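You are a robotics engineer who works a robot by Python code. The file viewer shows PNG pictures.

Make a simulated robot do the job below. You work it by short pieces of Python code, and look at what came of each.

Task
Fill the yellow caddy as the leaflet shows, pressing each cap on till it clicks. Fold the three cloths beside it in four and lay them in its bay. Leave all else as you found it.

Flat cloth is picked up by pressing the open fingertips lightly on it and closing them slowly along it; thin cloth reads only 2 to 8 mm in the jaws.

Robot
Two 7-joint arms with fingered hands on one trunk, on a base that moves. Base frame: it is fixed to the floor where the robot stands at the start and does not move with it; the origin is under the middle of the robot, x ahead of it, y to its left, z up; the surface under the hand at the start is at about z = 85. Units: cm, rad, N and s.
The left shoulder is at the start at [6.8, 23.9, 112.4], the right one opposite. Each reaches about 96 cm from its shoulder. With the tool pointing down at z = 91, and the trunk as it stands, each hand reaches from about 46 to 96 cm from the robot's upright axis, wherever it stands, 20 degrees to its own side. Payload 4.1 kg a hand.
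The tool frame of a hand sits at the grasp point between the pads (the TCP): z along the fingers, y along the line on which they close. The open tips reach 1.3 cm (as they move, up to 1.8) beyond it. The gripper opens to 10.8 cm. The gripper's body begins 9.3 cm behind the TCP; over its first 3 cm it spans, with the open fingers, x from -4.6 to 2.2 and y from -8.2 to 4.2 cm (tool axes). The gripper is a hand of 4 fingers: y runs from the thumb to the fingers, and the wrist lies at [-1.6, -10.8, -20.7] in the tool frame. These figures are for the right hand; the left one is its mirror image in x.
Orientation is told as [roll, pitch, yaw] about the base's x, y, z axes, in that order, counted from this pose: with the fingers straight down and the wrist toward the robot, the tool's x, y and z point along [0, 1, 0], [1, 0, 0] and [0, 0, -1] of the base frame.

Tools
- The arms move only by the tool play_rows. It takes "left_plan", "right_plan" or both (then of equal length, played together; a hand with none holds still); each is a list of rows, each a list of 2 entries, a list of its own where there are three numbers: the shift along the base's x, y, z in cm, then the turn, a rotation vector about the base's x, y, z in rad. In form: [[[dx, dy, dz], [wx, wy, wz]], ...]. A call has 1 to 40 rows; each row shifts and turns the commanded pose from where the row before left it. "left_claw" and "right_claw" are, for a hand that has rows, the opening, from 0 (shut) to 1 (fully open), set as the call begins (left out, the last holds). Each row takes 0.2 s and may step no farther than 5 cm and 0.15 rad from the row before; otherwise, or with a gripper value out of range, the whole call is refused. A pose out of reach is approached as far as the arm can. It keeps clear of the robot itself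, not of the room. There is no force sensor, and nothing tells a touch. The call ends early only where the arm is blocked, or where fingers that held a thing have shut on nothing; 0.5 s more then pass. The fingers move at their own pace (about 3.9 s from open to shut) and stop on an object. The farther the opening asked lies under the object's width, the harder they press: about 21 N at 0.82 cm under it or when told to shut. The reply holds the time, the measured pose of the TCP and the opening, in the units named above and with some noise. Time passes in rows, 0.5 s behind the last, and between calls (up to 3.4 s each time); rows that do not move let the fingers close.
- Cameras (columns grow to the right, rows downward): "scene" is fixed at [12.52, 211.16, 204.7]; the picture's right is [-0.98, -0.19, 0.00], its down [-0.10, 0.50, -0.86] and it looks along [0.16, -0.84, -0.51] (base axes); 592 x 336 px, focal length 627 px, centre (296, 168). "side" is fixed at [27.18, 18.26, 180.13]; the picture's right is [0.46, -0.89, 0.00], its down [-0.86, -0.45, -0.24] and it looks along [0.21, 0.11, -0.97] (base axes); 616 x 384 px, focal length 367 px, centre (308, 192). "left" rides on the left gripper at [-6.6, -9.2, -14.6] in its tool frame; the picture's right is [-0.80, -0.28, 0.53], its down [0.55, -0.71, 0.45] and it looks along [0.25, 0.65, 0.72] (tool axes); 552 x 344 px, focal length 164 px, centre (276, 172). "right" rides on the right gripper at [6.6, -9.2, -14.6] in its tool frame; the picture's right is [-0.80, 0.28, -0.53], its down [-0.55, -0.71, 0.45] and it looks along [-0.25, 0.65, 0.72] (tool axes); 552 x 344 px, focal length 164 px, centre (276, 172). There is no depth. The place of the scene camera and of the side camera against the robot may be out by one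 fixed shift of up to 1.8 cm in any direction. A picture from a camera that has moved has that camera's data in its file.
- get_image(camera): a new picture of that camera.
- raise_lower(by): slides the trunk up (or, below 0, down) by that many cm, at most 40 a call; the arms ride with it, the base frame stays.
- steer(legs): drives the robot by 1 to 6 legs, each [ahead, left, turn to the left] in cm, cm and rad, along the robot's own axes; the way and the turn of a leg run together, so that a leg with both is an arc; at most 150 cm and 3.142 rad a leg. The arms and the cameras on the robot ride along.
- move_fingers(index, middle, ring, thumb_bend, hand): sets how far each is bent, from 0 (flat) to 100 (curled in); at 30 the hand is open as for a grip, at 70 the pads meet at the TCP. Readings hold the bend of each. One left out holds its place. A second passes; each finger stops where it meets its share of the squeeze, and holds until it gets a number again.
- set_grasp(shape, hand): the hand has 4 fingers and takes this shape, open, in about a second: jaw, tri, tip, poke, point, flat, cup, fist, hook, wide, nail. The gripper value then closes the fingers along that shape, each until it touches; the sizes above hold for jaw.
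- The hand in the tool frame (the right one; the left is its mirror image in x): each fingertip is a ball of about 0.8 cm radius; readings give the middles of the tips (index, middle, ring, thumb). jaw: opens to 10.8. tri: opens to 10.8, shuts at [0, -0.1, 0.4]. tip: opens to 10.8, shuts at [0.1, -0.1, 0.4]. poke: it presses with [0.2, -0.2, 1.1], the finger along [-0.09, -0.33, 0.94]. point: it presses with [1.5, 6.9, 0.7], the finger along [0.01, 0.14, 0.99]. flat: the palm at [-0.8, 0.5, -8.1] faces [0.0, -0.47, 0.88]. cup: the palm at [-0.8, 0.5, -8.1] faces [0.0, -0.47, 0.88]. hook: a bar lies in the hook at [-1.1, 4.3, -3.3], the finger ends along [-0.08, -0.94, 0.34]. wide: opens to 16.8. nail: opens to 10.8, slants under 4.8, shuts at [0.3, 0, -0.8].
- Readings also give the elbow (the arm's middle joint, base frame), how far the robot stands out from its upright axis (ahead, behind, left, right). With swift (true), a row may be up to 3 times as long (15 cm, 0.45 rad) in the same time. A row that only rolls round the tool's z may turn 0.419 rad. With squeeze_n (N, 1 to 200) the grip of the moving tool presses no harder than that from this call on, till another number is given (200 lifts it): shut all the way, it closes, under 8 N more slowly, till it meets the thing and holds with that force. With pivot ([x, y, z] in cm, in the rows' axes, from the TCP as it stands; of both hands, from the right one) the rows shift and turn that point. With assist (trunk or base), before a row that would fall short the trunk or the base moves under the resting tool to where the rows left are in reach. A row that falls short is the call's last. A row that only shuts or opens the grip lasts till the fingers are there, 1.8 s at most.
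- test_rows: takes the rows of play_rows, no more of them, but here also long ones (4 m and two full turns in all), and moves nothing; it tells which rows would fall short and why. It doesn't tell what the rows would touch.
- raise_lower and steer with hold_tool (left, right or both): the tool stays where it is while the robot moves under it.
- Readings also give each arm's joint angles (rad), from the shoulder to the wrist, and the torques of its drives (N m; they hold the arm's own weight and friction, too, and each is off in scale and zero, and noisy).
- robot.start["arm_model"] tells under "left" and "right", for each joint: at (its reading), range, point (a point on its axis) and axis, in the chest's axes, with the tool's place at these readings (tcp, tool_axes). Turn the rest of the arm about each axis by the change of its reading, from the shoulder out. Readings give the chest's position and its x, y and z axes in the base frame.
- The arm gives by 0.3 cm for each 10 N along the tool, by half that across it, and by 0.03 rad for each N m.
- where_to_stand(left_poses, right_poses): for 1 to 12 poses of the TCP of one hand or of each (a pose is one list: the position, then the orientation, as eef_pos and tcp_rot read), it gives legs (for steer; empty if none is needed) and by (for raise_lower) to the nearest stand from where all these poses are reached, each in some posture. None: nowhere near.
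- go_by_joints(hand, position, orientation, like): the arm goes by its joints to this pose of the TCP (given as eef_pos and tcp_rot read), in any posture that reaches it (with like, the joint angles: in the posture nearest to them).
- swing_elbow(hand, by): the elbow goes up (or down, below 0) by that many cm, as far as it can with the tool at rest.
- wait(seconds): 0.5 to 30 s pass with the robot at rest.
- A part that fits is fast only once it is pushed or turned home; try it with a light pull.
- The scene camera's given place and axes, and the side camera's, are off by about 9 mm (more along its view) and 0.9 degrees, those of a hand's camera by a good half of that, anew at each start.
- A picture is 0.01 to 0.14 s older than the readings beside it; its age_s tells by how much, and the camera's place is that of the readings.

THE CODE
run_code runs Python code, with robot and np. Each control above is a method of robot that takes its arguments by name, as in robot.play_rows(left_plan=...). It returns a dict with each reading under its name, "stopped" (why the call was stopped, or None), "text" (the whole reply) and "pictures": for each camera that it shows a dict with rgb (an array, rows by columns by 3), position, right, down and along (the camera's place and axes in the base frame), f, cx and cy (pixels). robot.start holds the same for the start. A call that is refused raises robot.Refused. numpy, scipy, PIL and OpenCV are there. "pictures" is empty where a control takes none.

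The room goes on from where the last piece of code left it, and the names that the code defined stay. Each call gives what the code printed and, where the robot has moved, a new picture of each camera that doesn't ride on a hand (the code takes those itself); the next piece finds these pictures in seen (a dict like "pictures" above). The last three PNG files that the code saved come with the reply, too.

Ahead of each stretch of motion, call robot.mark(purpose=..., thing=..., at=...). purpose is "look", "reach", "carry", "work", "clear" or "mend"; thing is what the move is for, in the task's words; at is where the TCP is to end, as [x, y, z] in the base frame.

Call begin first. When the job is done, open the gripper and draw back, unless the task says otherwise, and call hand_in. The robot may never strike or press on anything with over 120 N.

Request:
begin()

```text
The code runs in /workdir/runs/start0.
clock: 0.0
left_eef_pos: [42.19, 50.49, 112.2]
left_tcp_rot: [0.002, -0.002, -0.002]
left_finger_gap: 10.77
left_shape: jaw
left_bend: [30.0, 30.0, 30.0, 30.0]
left_fingertips: [[-0.91, 6.16, 0.38], [1.0, 6.22, 0.41], [2.75, 6.18, -0.04], [0.78, -6.14, 0.1]]
left_joint angles: [-0.112, 1.459, 0.857, 2.272, 1.587, -1.686, 0.593]
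left_joint torques: [6.47, 17.86, 5.78, -1.96, -0.97, 0.79, 0.12]
left_elbow: [7.3, 62.3, 110.4]
right_eef_pos: [58.59, 1.09, 112.8]
right_tcp_rot: [0.0, 0.002, 0.002]
right_finger_gap: 10.8
right_shape: jaw
right_bend: [30.0, 30.0, 30.0, 30.0]
right_fingertips: [[0.87, 6.22, 0.41], [-0.99, 6.17, 0.43], [-2.83, 6.24, -0.01], [-0.73, -6.15, 0.15]]
right_joint angles: [1.817, 0.744, -1.11, 1.663, -1.827, 1.641, -1.861]
right_joint torques: [22.84, 8.65, 10.0, -3.19, -0.21, -0.19, -0.02]
right_elbow: [43.5, -33.4, 128.7]
trunk travel left (down, up): [-63.1, 30.9]
robot x, y, heading: [0.27, -0.09, 0.001]
stands out: [67.0, 29.0, 70.0, 40.0]
chest position: [0.36, 0.21, 112.37]
chest axes: [[1.0, 0.0, -0.0032], [0.0, 1.0, -0.0019], [0.0032, 0.0019, 1.0]]
at 0 s; pictures: scene, side
```

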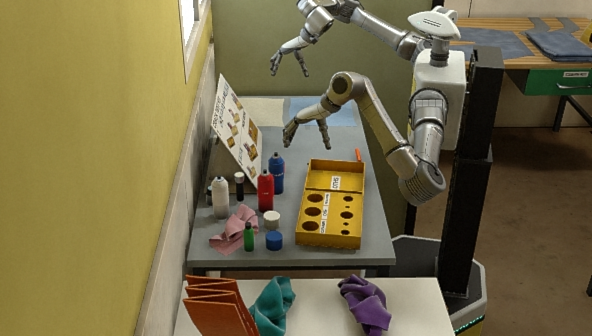

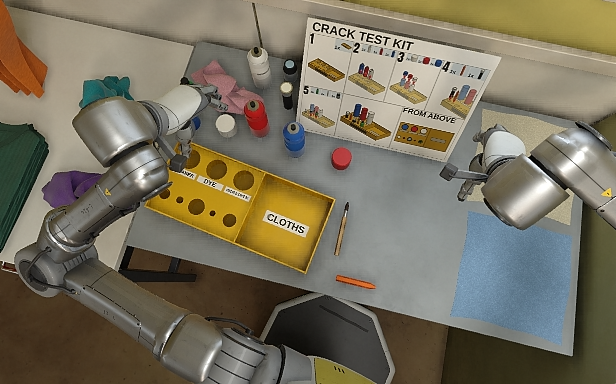

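```python
from PIL import Image
import json
print(robot.start.keys())
print(robot.start['text'] if 'text' in robot.start else '')
print(json.dumps(robot.start['arm_model'],default=lambda o: np.array(o).tolist()))
P={}
for c in ['scene','side','left','right']:
    r=robot.get_image(camera=c)
    p=r['pictures'][c]
    P[c]=p
    print(c,{k:(v if k!='rgb' else v.shape) for k,v in p.items()})
def save(p,name,s=2,crop=None):
    a=p['rgb'] if isinstance(p,dict) else p
    im=Image.fromarray(np.array(a).astype(np.uint8))
    if crop: im=im.crop(crop)
    im=im.resize((int(im.width*s),int(im.height*s)),Image.LANCZOS)
    im.save(name)
save(P['left'],'l.png',2.5); save(P['right'],'r.png',2.5); save(P['side'],'s.png',2.5)
```

```text
dict_keys(['stopped', 'text', 'clock', 'left_eef_pos', 'left_tcp_rot', 'left_finger_gap', 'left_shape', 'left_bend', 'left_fingertips', 'left_joint angles', 'left_joint torques', 'left_elbow', 'right_eef_pos', 'right_tcp_rot', 'right_finger_gap', 'right_shape', 'right_bend', 'right_fingertips', 'right_joint angles', 'right_joint torques', 'right_elbow', 'trunk travel left (down, up)', 'robot x, y, heading', 'stands out', 'chest position', 'chest axes', 'pictures', 'arm_model'])
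clock: 0.0
left_eef_pos: [42.19, 50.49, 112.2]
left_tcp_rot: [0.002, -0.002, -0.002]
left_finger_gap: 10.77
left_shape: jaw
left_bend: [30.0, 30.0, 30.0, 30.0]
left_fingertips: [[-0.91, 6.16, 0.38], [1.0, 6.22, 0.41], [2.75, 6.18, -0.04], [0.78, -6.14, 0.1]]
left_joint angles: [-0.112, 1.459, 0.857, 2.272, 1.587, -1.686, 0.593]
left_joint torques: [6.47, 17.86, 5.78, -1.96, -0.97, 0.79, 0.12]
left_elbow: [7.3, 62.3, 110.4]
right_eef_pos: [58.59, 1.09, 112.8]
right_tcp_rot: [0.0, 0.002, 0.002]
right_finger_gap: 10.8
right_shape: jaw
right_bend: [30.0, 30.0, 30.0, 30.0]
right_fingertips: [[0.87, 6.22, 0.41], [-0.99, 6.17, 0.43], [-2.83, 6.24, -0.01], [-0.73, -6.15, 0.15]]
right_joint angles: [1.817, 0.744, -1.11, 1.663, -1.827, 1.641, -1.861]
right_joint torques: [22.84, 8.65, 10.0, -3.19, -0.21, -0.19, -0.02]
right_elbow: [43.5, -33.4, 128.7]
trunk travel left (down, up): [-63.1, 30.9]
robot x, y, heading: [0.27, -0.09, 0.001]
stands out: [67.0, 29.0, 70.0, 40.0]
chest position: [0.36, 0.21, 112.37]
chest axes: [[1.0, 0.0, -0.0032], [0.0, 1.0, -0.0019], [0.0032, 0.0019, 1.0]]
{"left": {"at": [-0.11222, 1.4591, 0.85748, 2.27224, 1.58685, -1.68651, 0.59394], "range": [[-1.15192, 2.96706], [-0.40143, 2.56563], [-2.56563, 2.56563], [0.03491, 2.51327], [-2.86234, 2.86234], [-2.00713, 2.00713], [-3.00197, 3.00197]], "point": [[6.64, 16.36, 0.08], [6.4, 23.71, 0.11], [5.89, 35.12, -1.13], [6.98, 62.07, -1.86], [14.51, 58.77, 5.48], [30.51, 51.58, 20.94], [33.85, 51.6, 16.57]], "axis": [[0.0009, -0.9548, -0.2973], [0.994, 0.0333, -0.1038], [0.0445, -0.9932, 0.1074], [0.6865, -0.0477, -0.7256], [-0.5831, 0.56, -0.5886], [-0.4453, -0.8263, -0.3449], [-0.6076, -0.0041, 0.7942]], "slides": [false, false, false, false, false, false, false], "tcp": [41.48, 50.07, 0.32], "tool_axes": [[0.001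, 1.0, 0.0058], [1.0, -0.001, 0.0073], [0.0073, 0.0058, -1.0]]}, "right": {"at": [1.81741, 0.74368, -1.11073, 1.66278, -1.82753, 1.64131, -1.86035], "range": [[-1.15192, 2.96706], [-0.40143, 2.56563], [-2.56563, 2.56563], [0.03491, 2.51327], [-2.86234, 2.86234], [-2.00713, 2.00713], [-3.00197, 3.00197]], "point": [[6.64, -16.78, 0.02], [8.74, -23.34, 2.6], [18.79, -27.31, 6.5], [43.07, -33.65, 16.44], [47.82, -24.37, 20.03], [46.94, -1.06, 21.46], [50.27, -1.04, 17.09]], "axis": [[-0.0009, -0.9559, 0.2937], [0.2471, -0.2848, -0.9262], [0.8748, -0.3456, 0.3396], [-0.4065, -0.1417, 0.9026], [0.1823, 0.9555, 0.2321], [-0.7627, 0.2864, -0.5799], [0.6061, 0.0038, -0.7954]], "slides": [false, false, false, false, false, false, false], "tcp": [57.87, 0.65, 0.83], "tool_axes": [[-0.0016, 1.0, 0.0036], [1.0, 0.0016, 0.0054], [0.0054, 0.0036, -1.0]]}}
scene {'position': array([ 12.52, 211.16, 204.7 ]), 'right': array([-0.9815, -0.1913,  0.    ]), 'down': array([-0.0977,  0.5013, -0.8597]), 'along': array([ 0.1645, -0.8438, -0.5108]), 'f': 627.0, 'cx': 296.0, 'cy': 168.0, 'age_s': 0.072, 'rgb': (336, 592, 3)}
side {'position': array([ 27.18,  18.26, 180.13]), 'right': array([ 0.4612, -0.8873,  0.    ]), 'down': array([-0.8617, -0.4479, -0.2384]), 'along': array([ 0.2115,  0.11  , -0.9712]), 'f': 366.7, 'cx': 308.0, 'cy': 192.0, 'age_s': 0.039, 'rgb': (384, 616, 3)}
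left {'position': array([ 33.09,  43.95, 126.73]), 'right': array([-0.2833, -0.7959, -0.5351]), 'down': array([-0.7043,  0.5513, -0.4471]), 'along': array([ 0.6508,  0.2502, -0.7168]), 'f': 164.2, 'cx': 276.0, 'cy': 172.0, 'age_s': 0.047, 'rgb': (344, 552, 3)}
right {'position': array([ 49.44,   7.53, 127.42]), 'right': array([ 0.2843, -0.7978,  0.5316]), 'down': array([-0.7051, -0.5497, -0.4479]), 'along': array([ 0.6496, -0.2475, -0.7188]), 'f': 164.2, 'cx': 276.0, 'cy': 172.0, 'age_s': 0.022, 'rgb': (344, 552, 3)}
at 0 s; pictures: l.png, r.png, s.png
```

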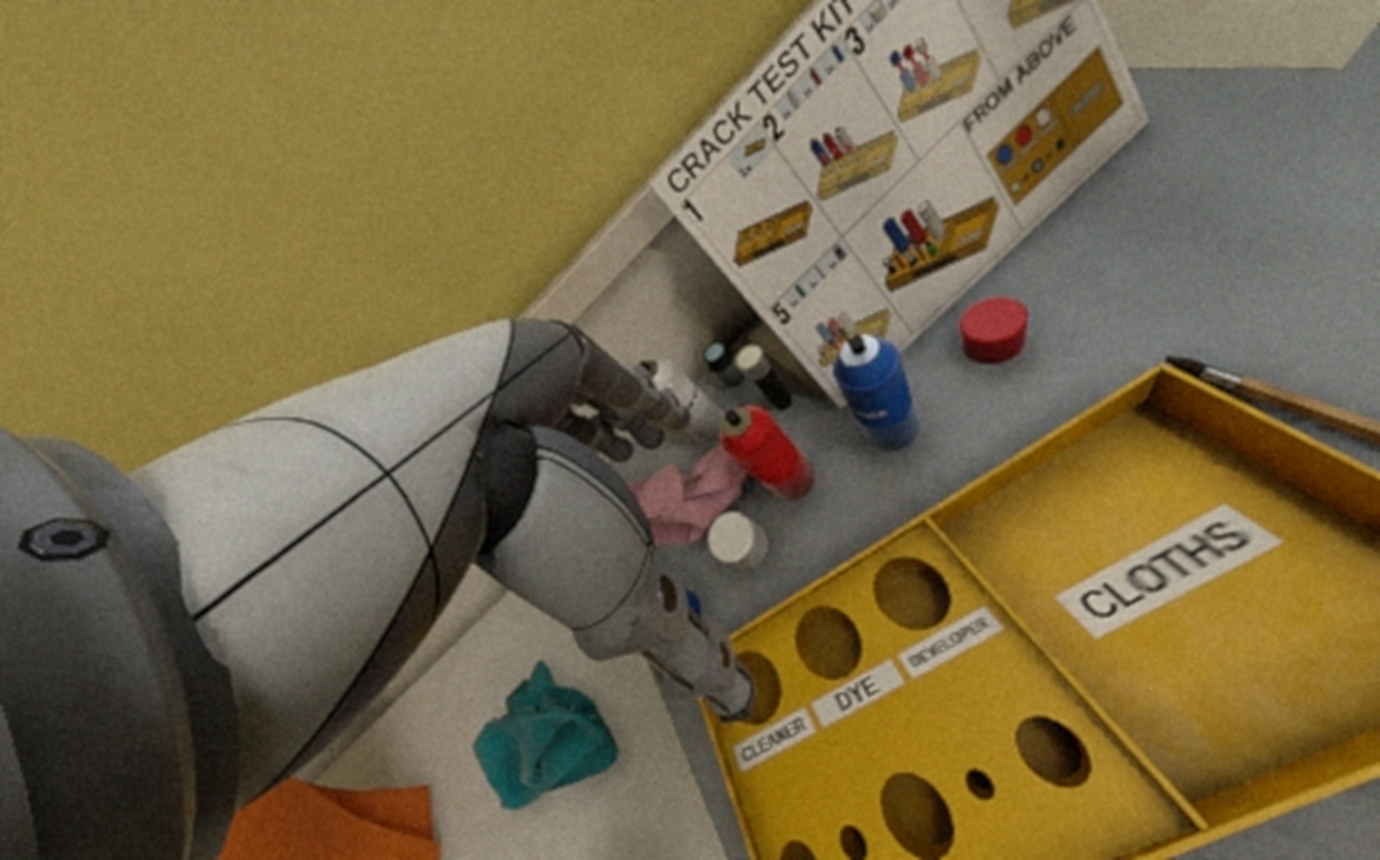

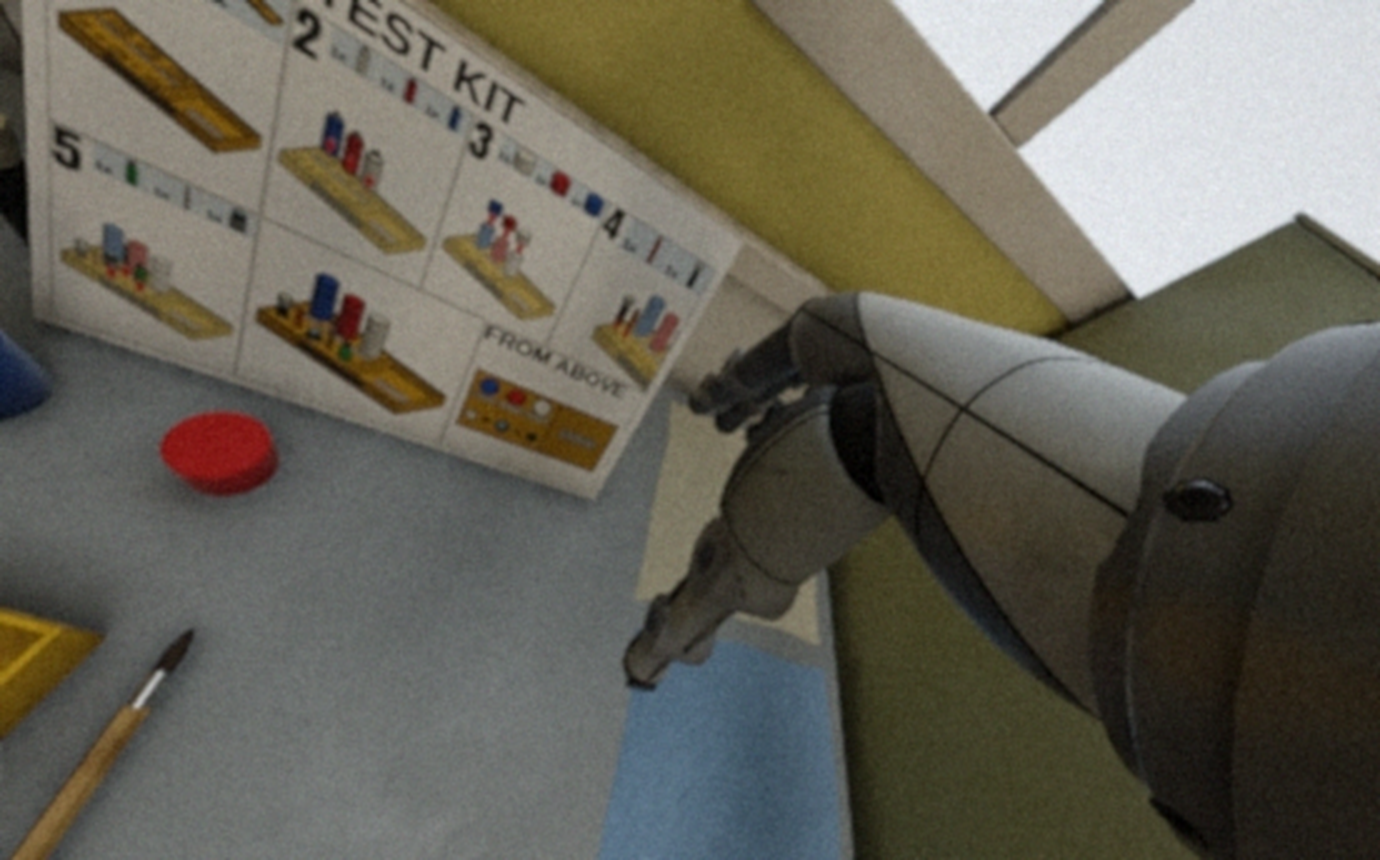

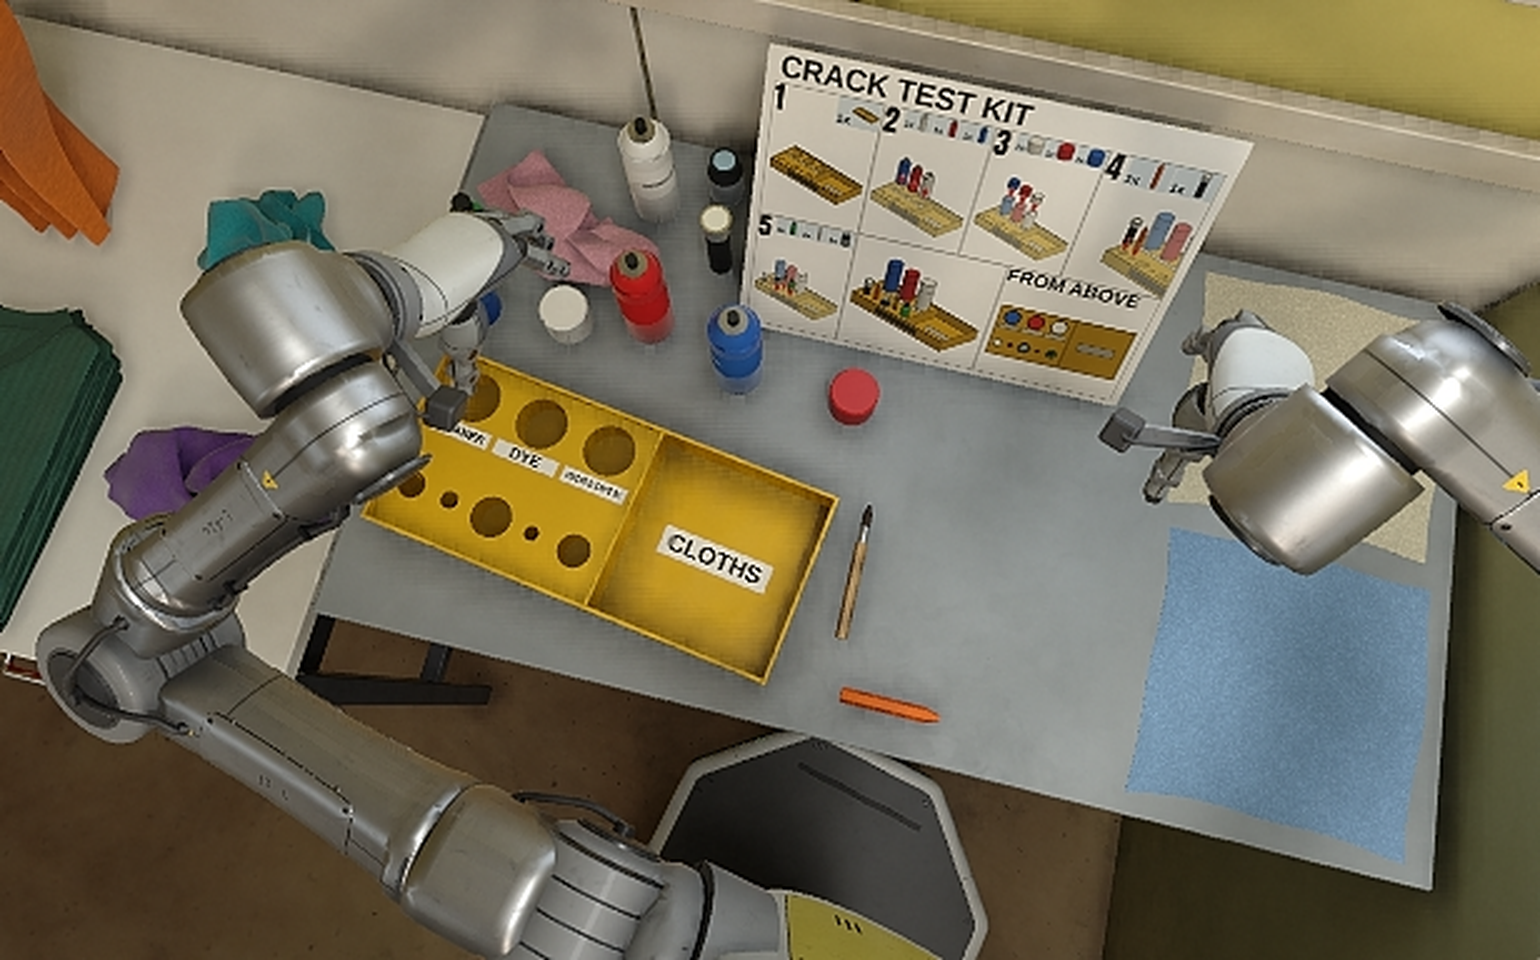

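```python
def avg(c,n=8):
    L=[robot.get_image(camera=c)['pictures'][c] for i in range(n)]
    p=dict(L[0]); p['rgb']=np.mean([np.array(l['rgb'],float) for l in L],0)
    for k in ['position','right','down','along']:
        p[k]=np.mean([l[k] for l in L],0)
    return p
for c in ['scene','side','left','right']:
    P[c]=avg(c,10)
P0=dict(P)
save(P['side'],'a.png',7,(295,10,510,170))
save(P['right'],'b.png',5,(0,0,310,210))
save(P['scene'],'c.png',5,(170,60,420,290))
```

```text
at 0 s; pictures: a.png, b.png, c.png
```

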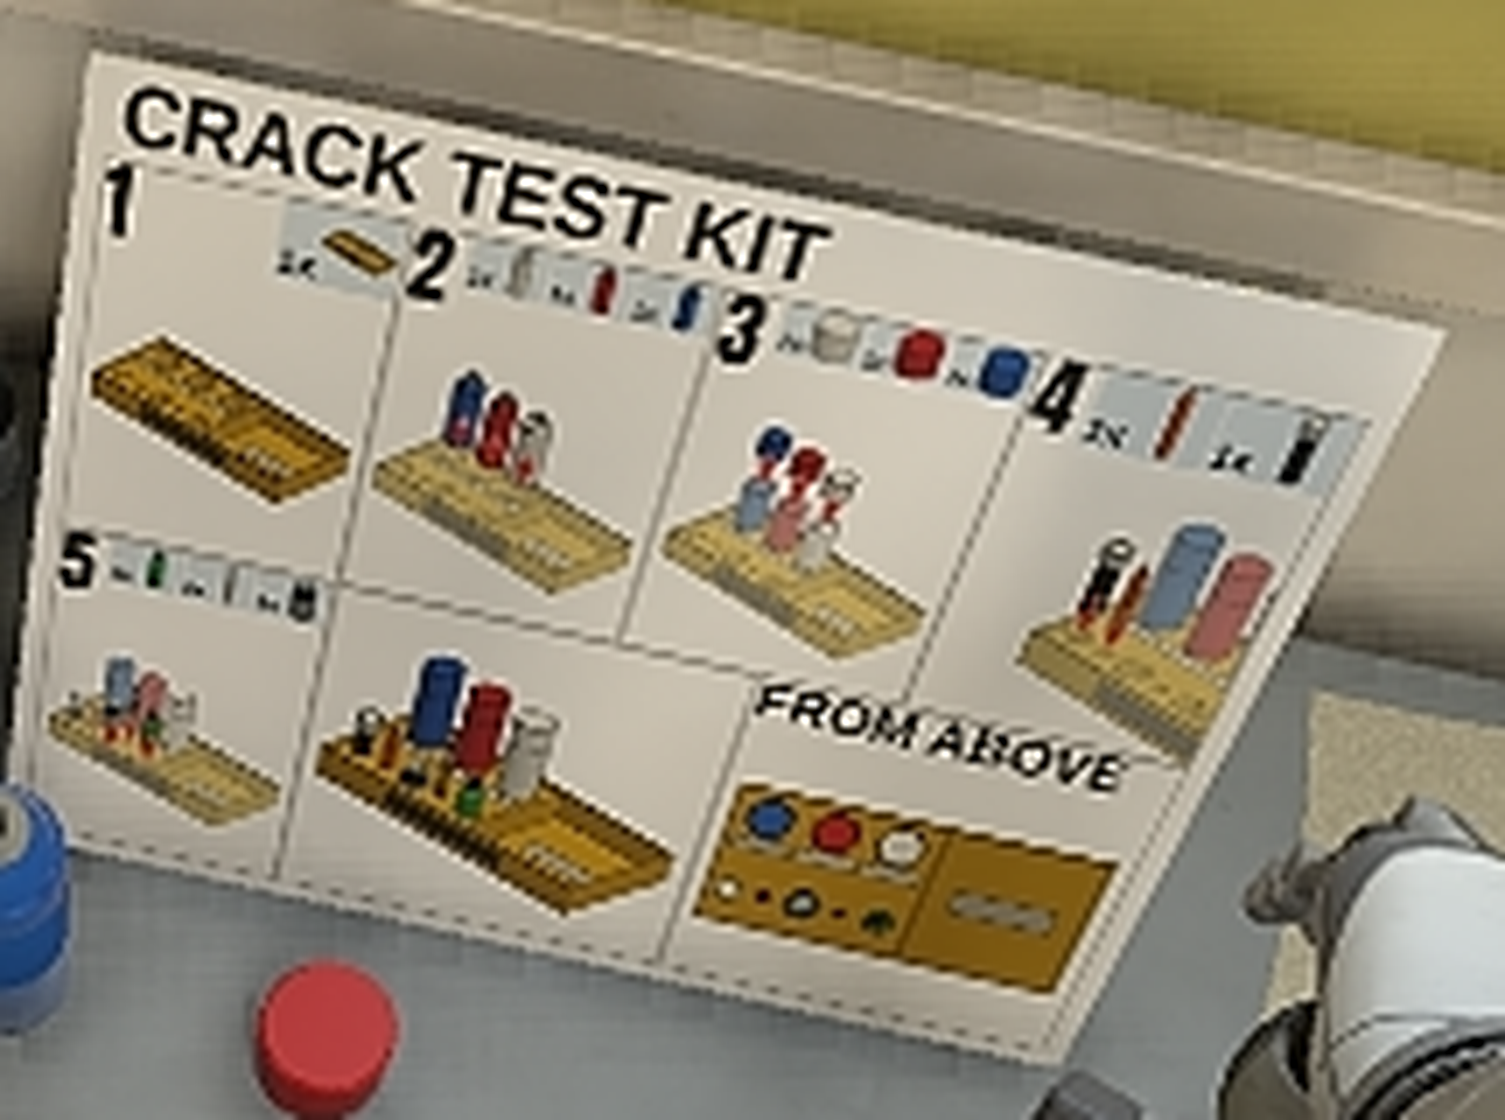

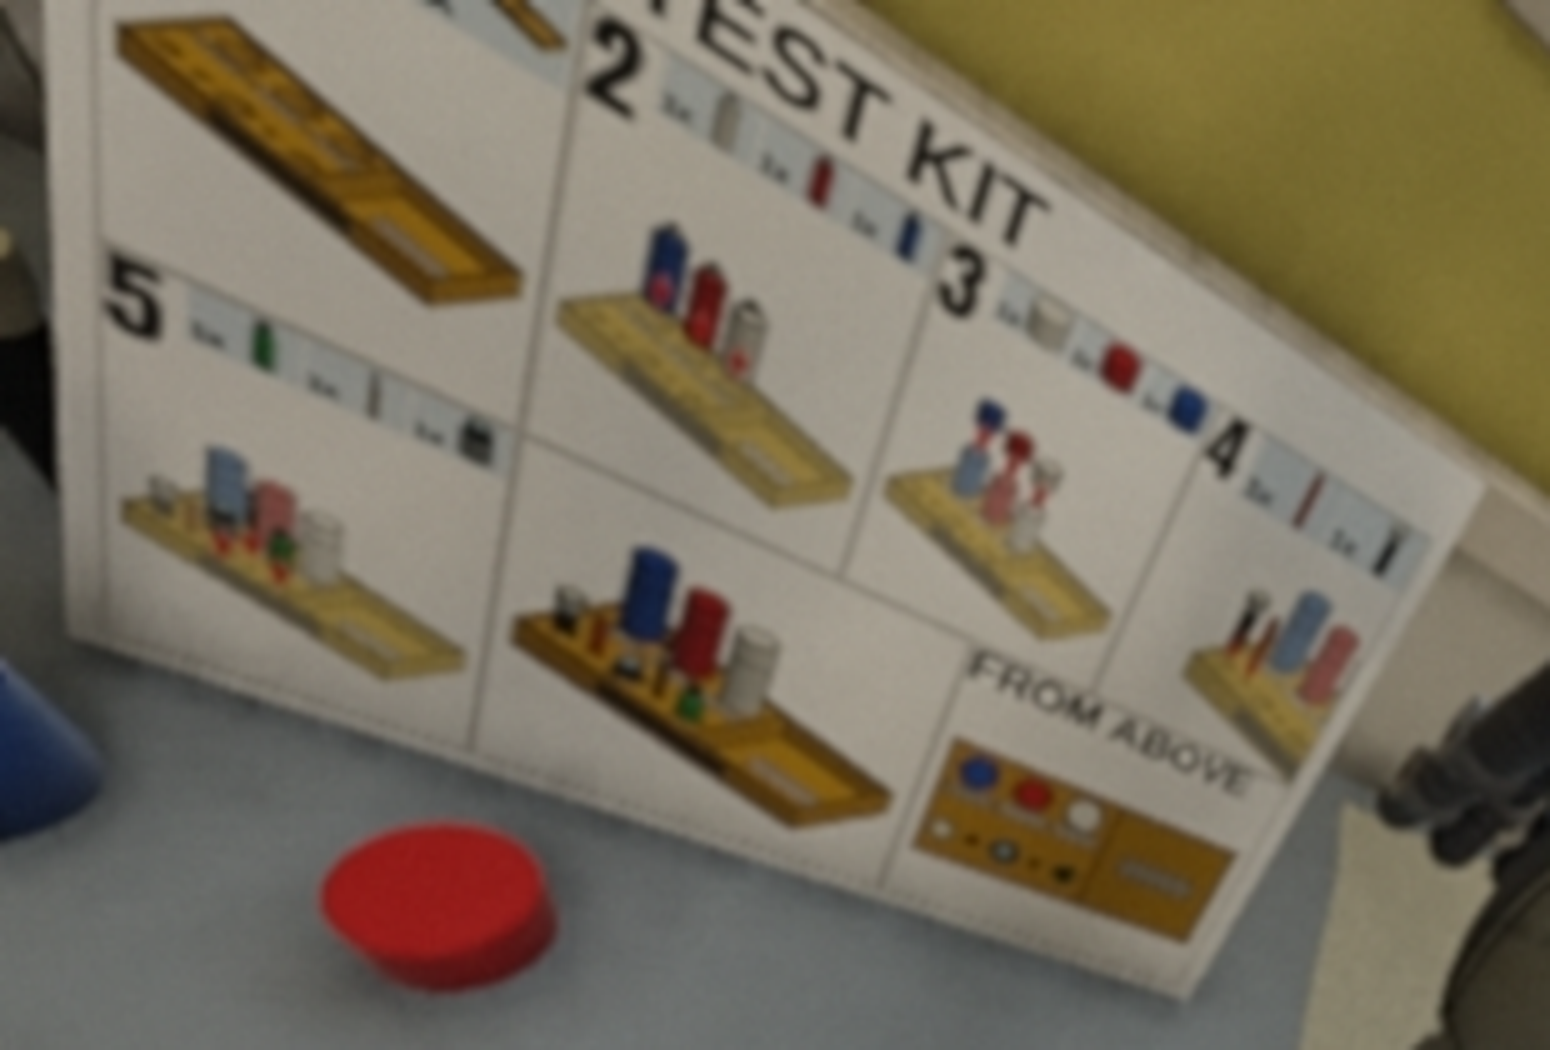

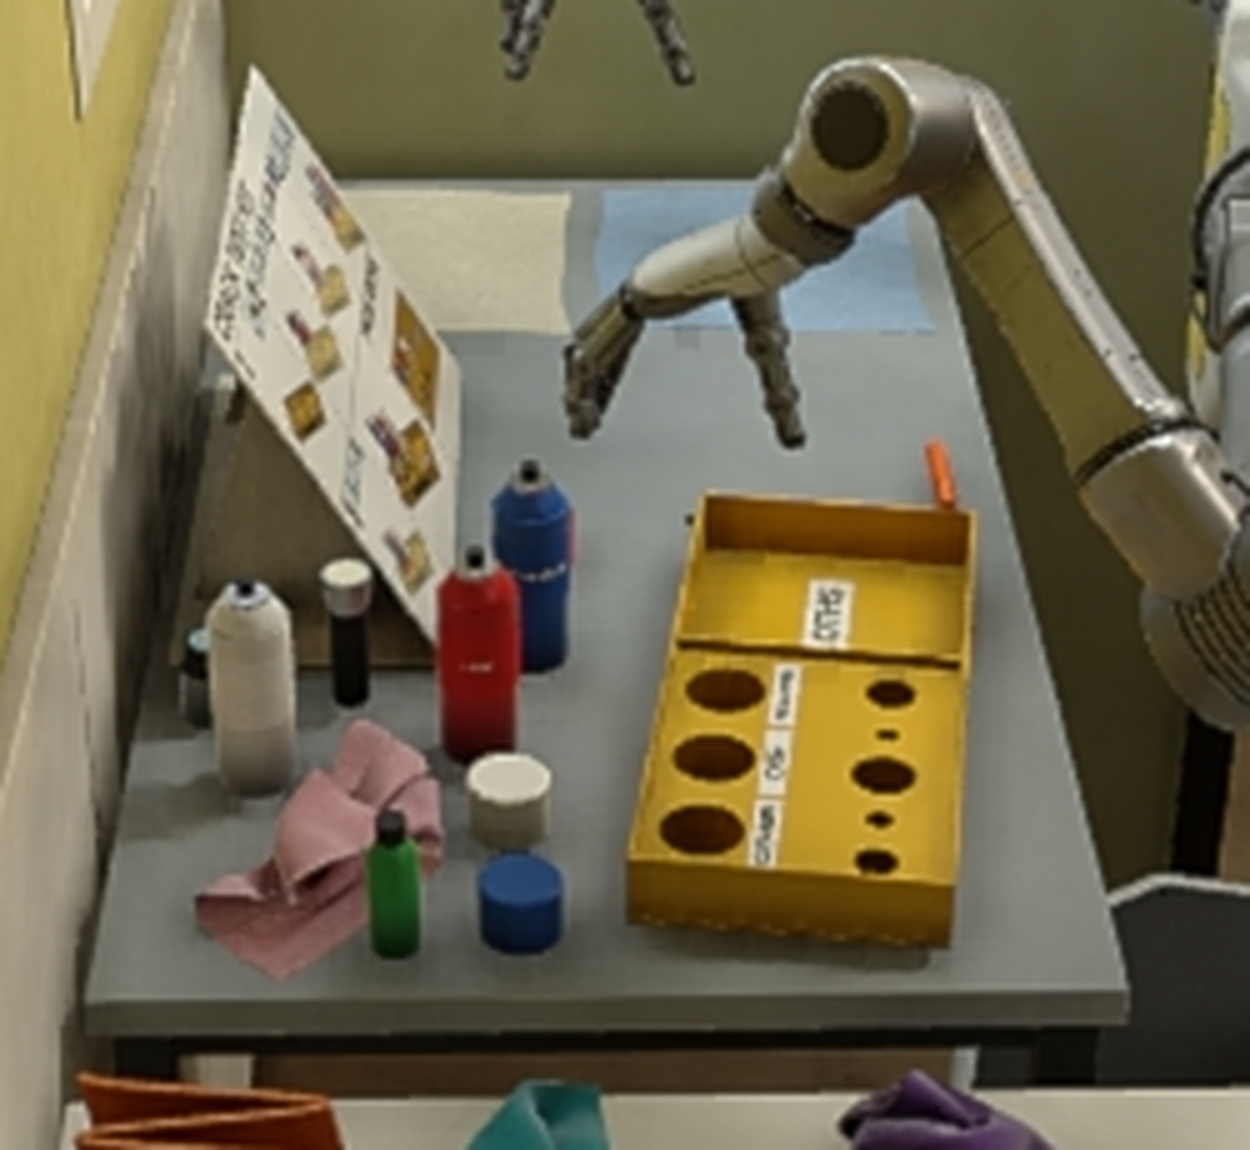

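```python
import cv2
from scipy.spatial.transform import Rotation as Rot
from scipy.optimize import least_squares
np.set_printoptions(precision=2,suppress=True,linewidth=150)
def ray(p,u,v):
    d=np.array(p['along'])+np.array(p['right'])*(u-p['cx'])/p['f']+np.array(p['down'])*(v-p['cy'])/p['f']
    return d/np.linalg.norm(d)
def onz(p,u,v,z):
    d=ray(p,u,v); o=np.array(p['position']); return o+d*(z-o[2])/d[2]
def proj(p,X):
    X=np.asarray(X,float)-np.array(p['position'])
    w=X@np.array(p['along'])
    return np.stack([p['cx']+p['f']*(X@np.array(p['right']))/w,p['cy']+p['f']*(X@np.array(p['down']))/w],-1)
def tri(obs):
    A=np.zeros((3,3));b=np.zeros(3)
    for p,u,v in obs:
        d=ray(p,u,v);M=np.eye(3)-np.outer(d,d);A+=M;b+=M@np.array(p['position'])
    X=np.linalg.solve(A,b)
    return X,[np.round(proj(p,X)-[u,v],1) for p,u,v in obs]
def ortho(p,z,x0,x1,y0,y1,s=10,grid=5,name=None):
    # picture: up = +x, left = +y
    xs=x1-(np.arange(int((x1-x0)*s))+.5)/s; ys=y1-(np.arange(int((y1-y0)*s))+.5)/s
    X,Y=np.meshgrid(xs,ys,indexing='ij')
    W=np.stack([X,Y,np.full_like(X,z)],-1)
    uv=proj(p,W).astype(np.float32)
    bad=((W-np.array(p['position']))@np.array(p['along']))<=0
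    im=cv2.remap(np.array(p['rgb'],np.float32),uv[...,0]-.5,uv[...,1]-.5,cv2.INTER_CUBIC)
    im[bad]=0
    im=np.clip(im,0,255).astype(np.uint8).copy()
    if grid:
        ov=im.copy()
        for x in np.arange(np.ceil(x0/grid)*grid,x1,grid):
            r=int((x1-x)*s);cv2.line(ov,(0,r),(im.shape[1],r),(0,255,255),1)
        for y in np.arange(np.ceil(y0/grid)*grid,y1,grid):
            c=int((y1-y)*s);cv2.line(ov,(c,0),(c,im.shape[0]),(0,255,255),1)
        im=cv2.addWeighted(ov,.3,im,.7,0)
        for x in np.arange(np.ceil(x0/grid)*grid,x1,grid):
            r=int((x1-x)*s);cv2.putText(im,'%g'%x,(2,r-2),0,.45,(255,0,255),1)
        for y in np.arange(np.ceil(y0/grid)*grid,y1,grid):
            c=int((y1-y)*s);cv2.putText(im,'%g'%y,(c+2,12),0,.45,(255,0,255),1)
    if name: Image.fromarray(im).save(name)
    return im
ortho(P['side'],85,-5,100,-50,90,10,5,'a.png');
ortho(P['scene'],85,-5,100,-50,90,10,5,'b.png');
```

```text
at 0 s; pictures: a.png, b.png
```

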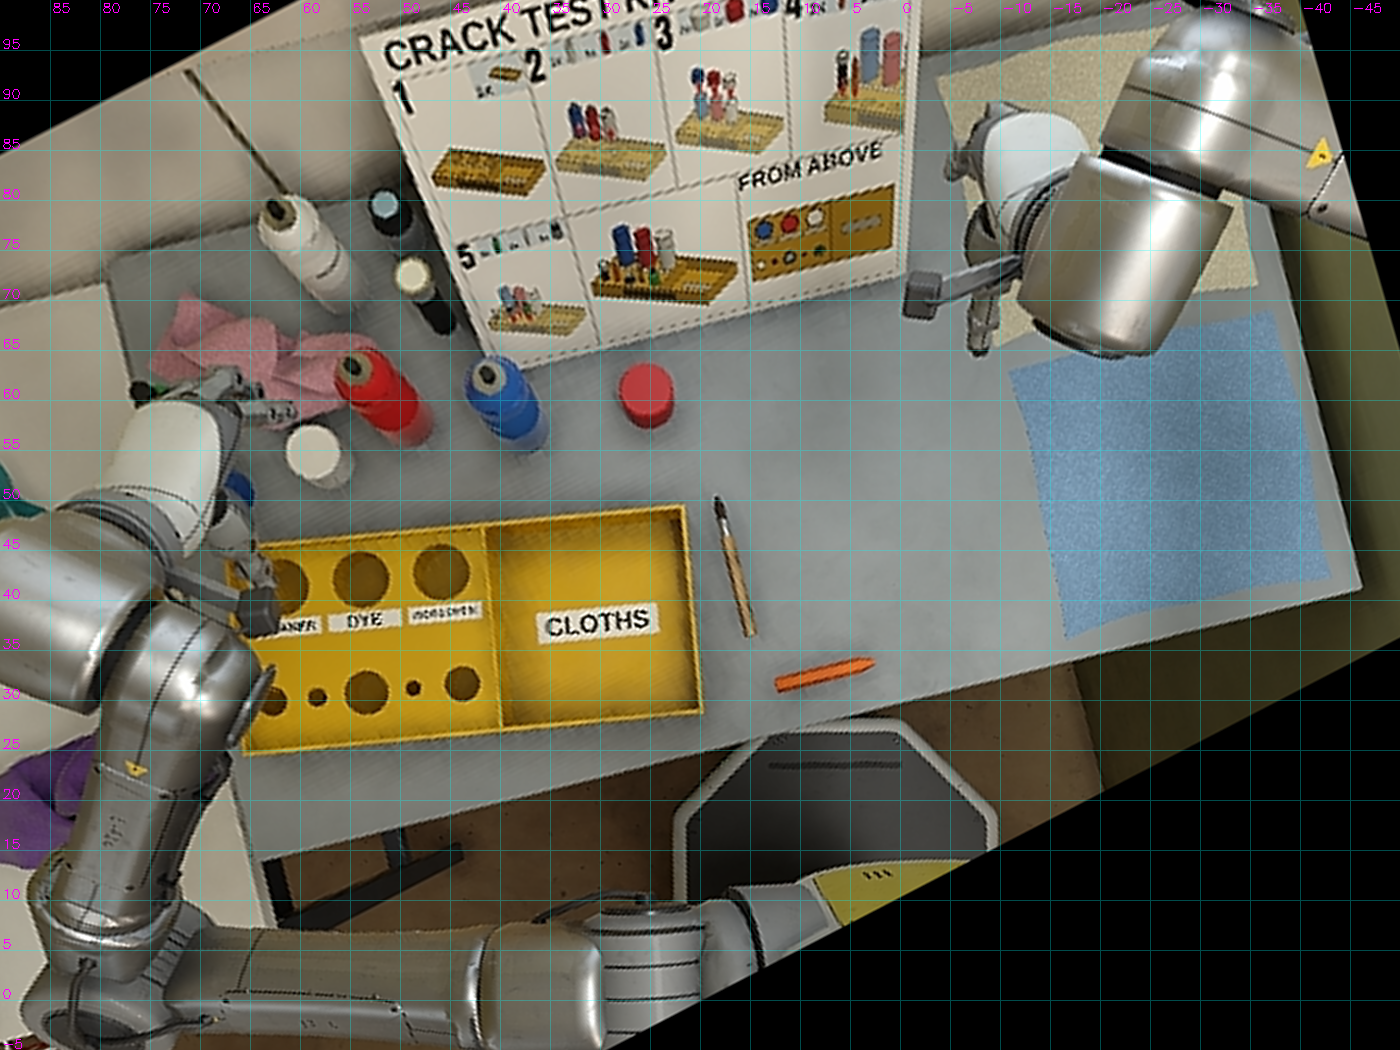

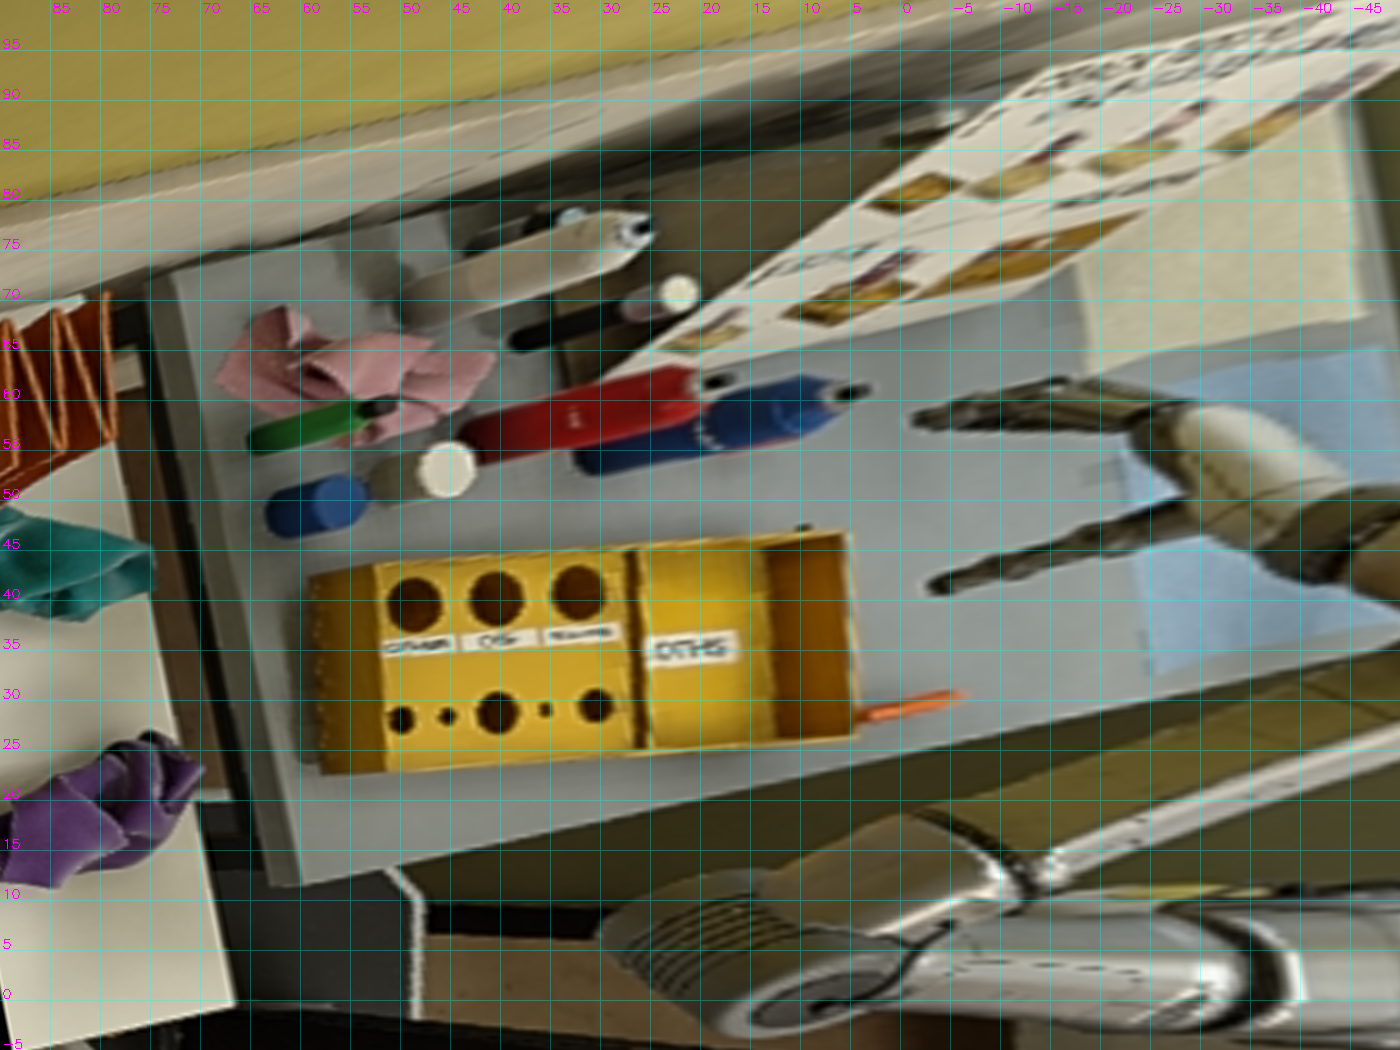

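```python
def zoom(p,name,box,s=None,pts=None,step=10,gain=1.0,gamma=1.0):
    a=np.array(p['rgb'] if isinstance(p,dict) else p,float)
    a=255*np.clip(a*gain/255,0,1)**gamma
    x0,y0,x1,y1=box
    if s is None: s=int(max(1,min(1500/(x1-x0),1100/(y1-y0))))
    im=Image.fromarray(a.astype(np.uint8)).crop(box).resize(((x1-x0)*s,(y1-y0)*s),Image.BICUBIC)
    im=np.array(im).copy()
    if step:
        for x in range((x0//step+1)*step,x1,step):
            c=(x-x0)*s; cv2.line(im,(c,0),(c,10),(0,255,255),1); cv2.putText(im,str(x),(c-12,22),0,.42,(0,255,255),1)
            for y in range((y0//step+1)*step,y1,step):
                cv2.circle(im,(c,(y-y0)*s),1,(0,255,255),-1)
        for y in range((y0//step+1)*step,y1,step):
            r=(y-y0)*s; cv2.line(im,(0,r),(10,r),(0,255,255),1); cv2.putText(im,str(y),(12,r+4),0,.42,(0,255,255),1)
    if pts is not None:
        for u,v in np.array(pts).reshape(-1,2):
            if np.isfinite(u) and abs(u)<5000 and abs(v)<5000:
                cv2.circle(im,(int(round((u-x0)*s)),int(round((v-y0)*s))),2,(255,0,255),-1)
    if name: Image.fromarray(im).save(name)
    print(name,'box',box,'scale',s)
    return im
R0=np.array([[0,1,0],[1,0,0],[0,0,-1.]]).T
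def Rtool(rpy): return Rot.from_euler('xyz',rpy).as_matrix()@R0
def tips(r,h):
    return np.array(r[h+'_eef_pos'])+np.array(r[h+'_fingertips'])@Rtool(r[h+'_tcp_rot']).T
S0=robot.start
T=np.vstack([tips(S0,'left'),tips(S0,'right')]);print(T)
zoom(P['side'],'a.png',(140,30,390,300),pts=proj(P['side'],T),s=5);
zoom(P['scene'],'b.png',(180,50,400,280),pts=proj(P['scene'],T),s=6);
zoom(P['left'],'c.png',(220,100,552,344),pts=proj(P['left'],T),s=5);
```

```text
[[ 48.35  49.57 111.83]
 [ 48.41  51.48 111.8 ]
 [ 48.38  53.23 112.26]
 [ 36.05  51.28 112.09]
 [ 64.81   1.97 112.38]
 [ 64.76   0.11 112.36]
 [ 64.84  -1.73 112.8 ]
 [ 52.44   0.35 112.66]]
a.png box (140, 30, 390, 300) scale 5
b.png box (180, 50, 400, 280) scale 6
c.png box (220, 100, 552, 344) scale 5
at 0 s; pictures: a.png, b.png, c.png
```

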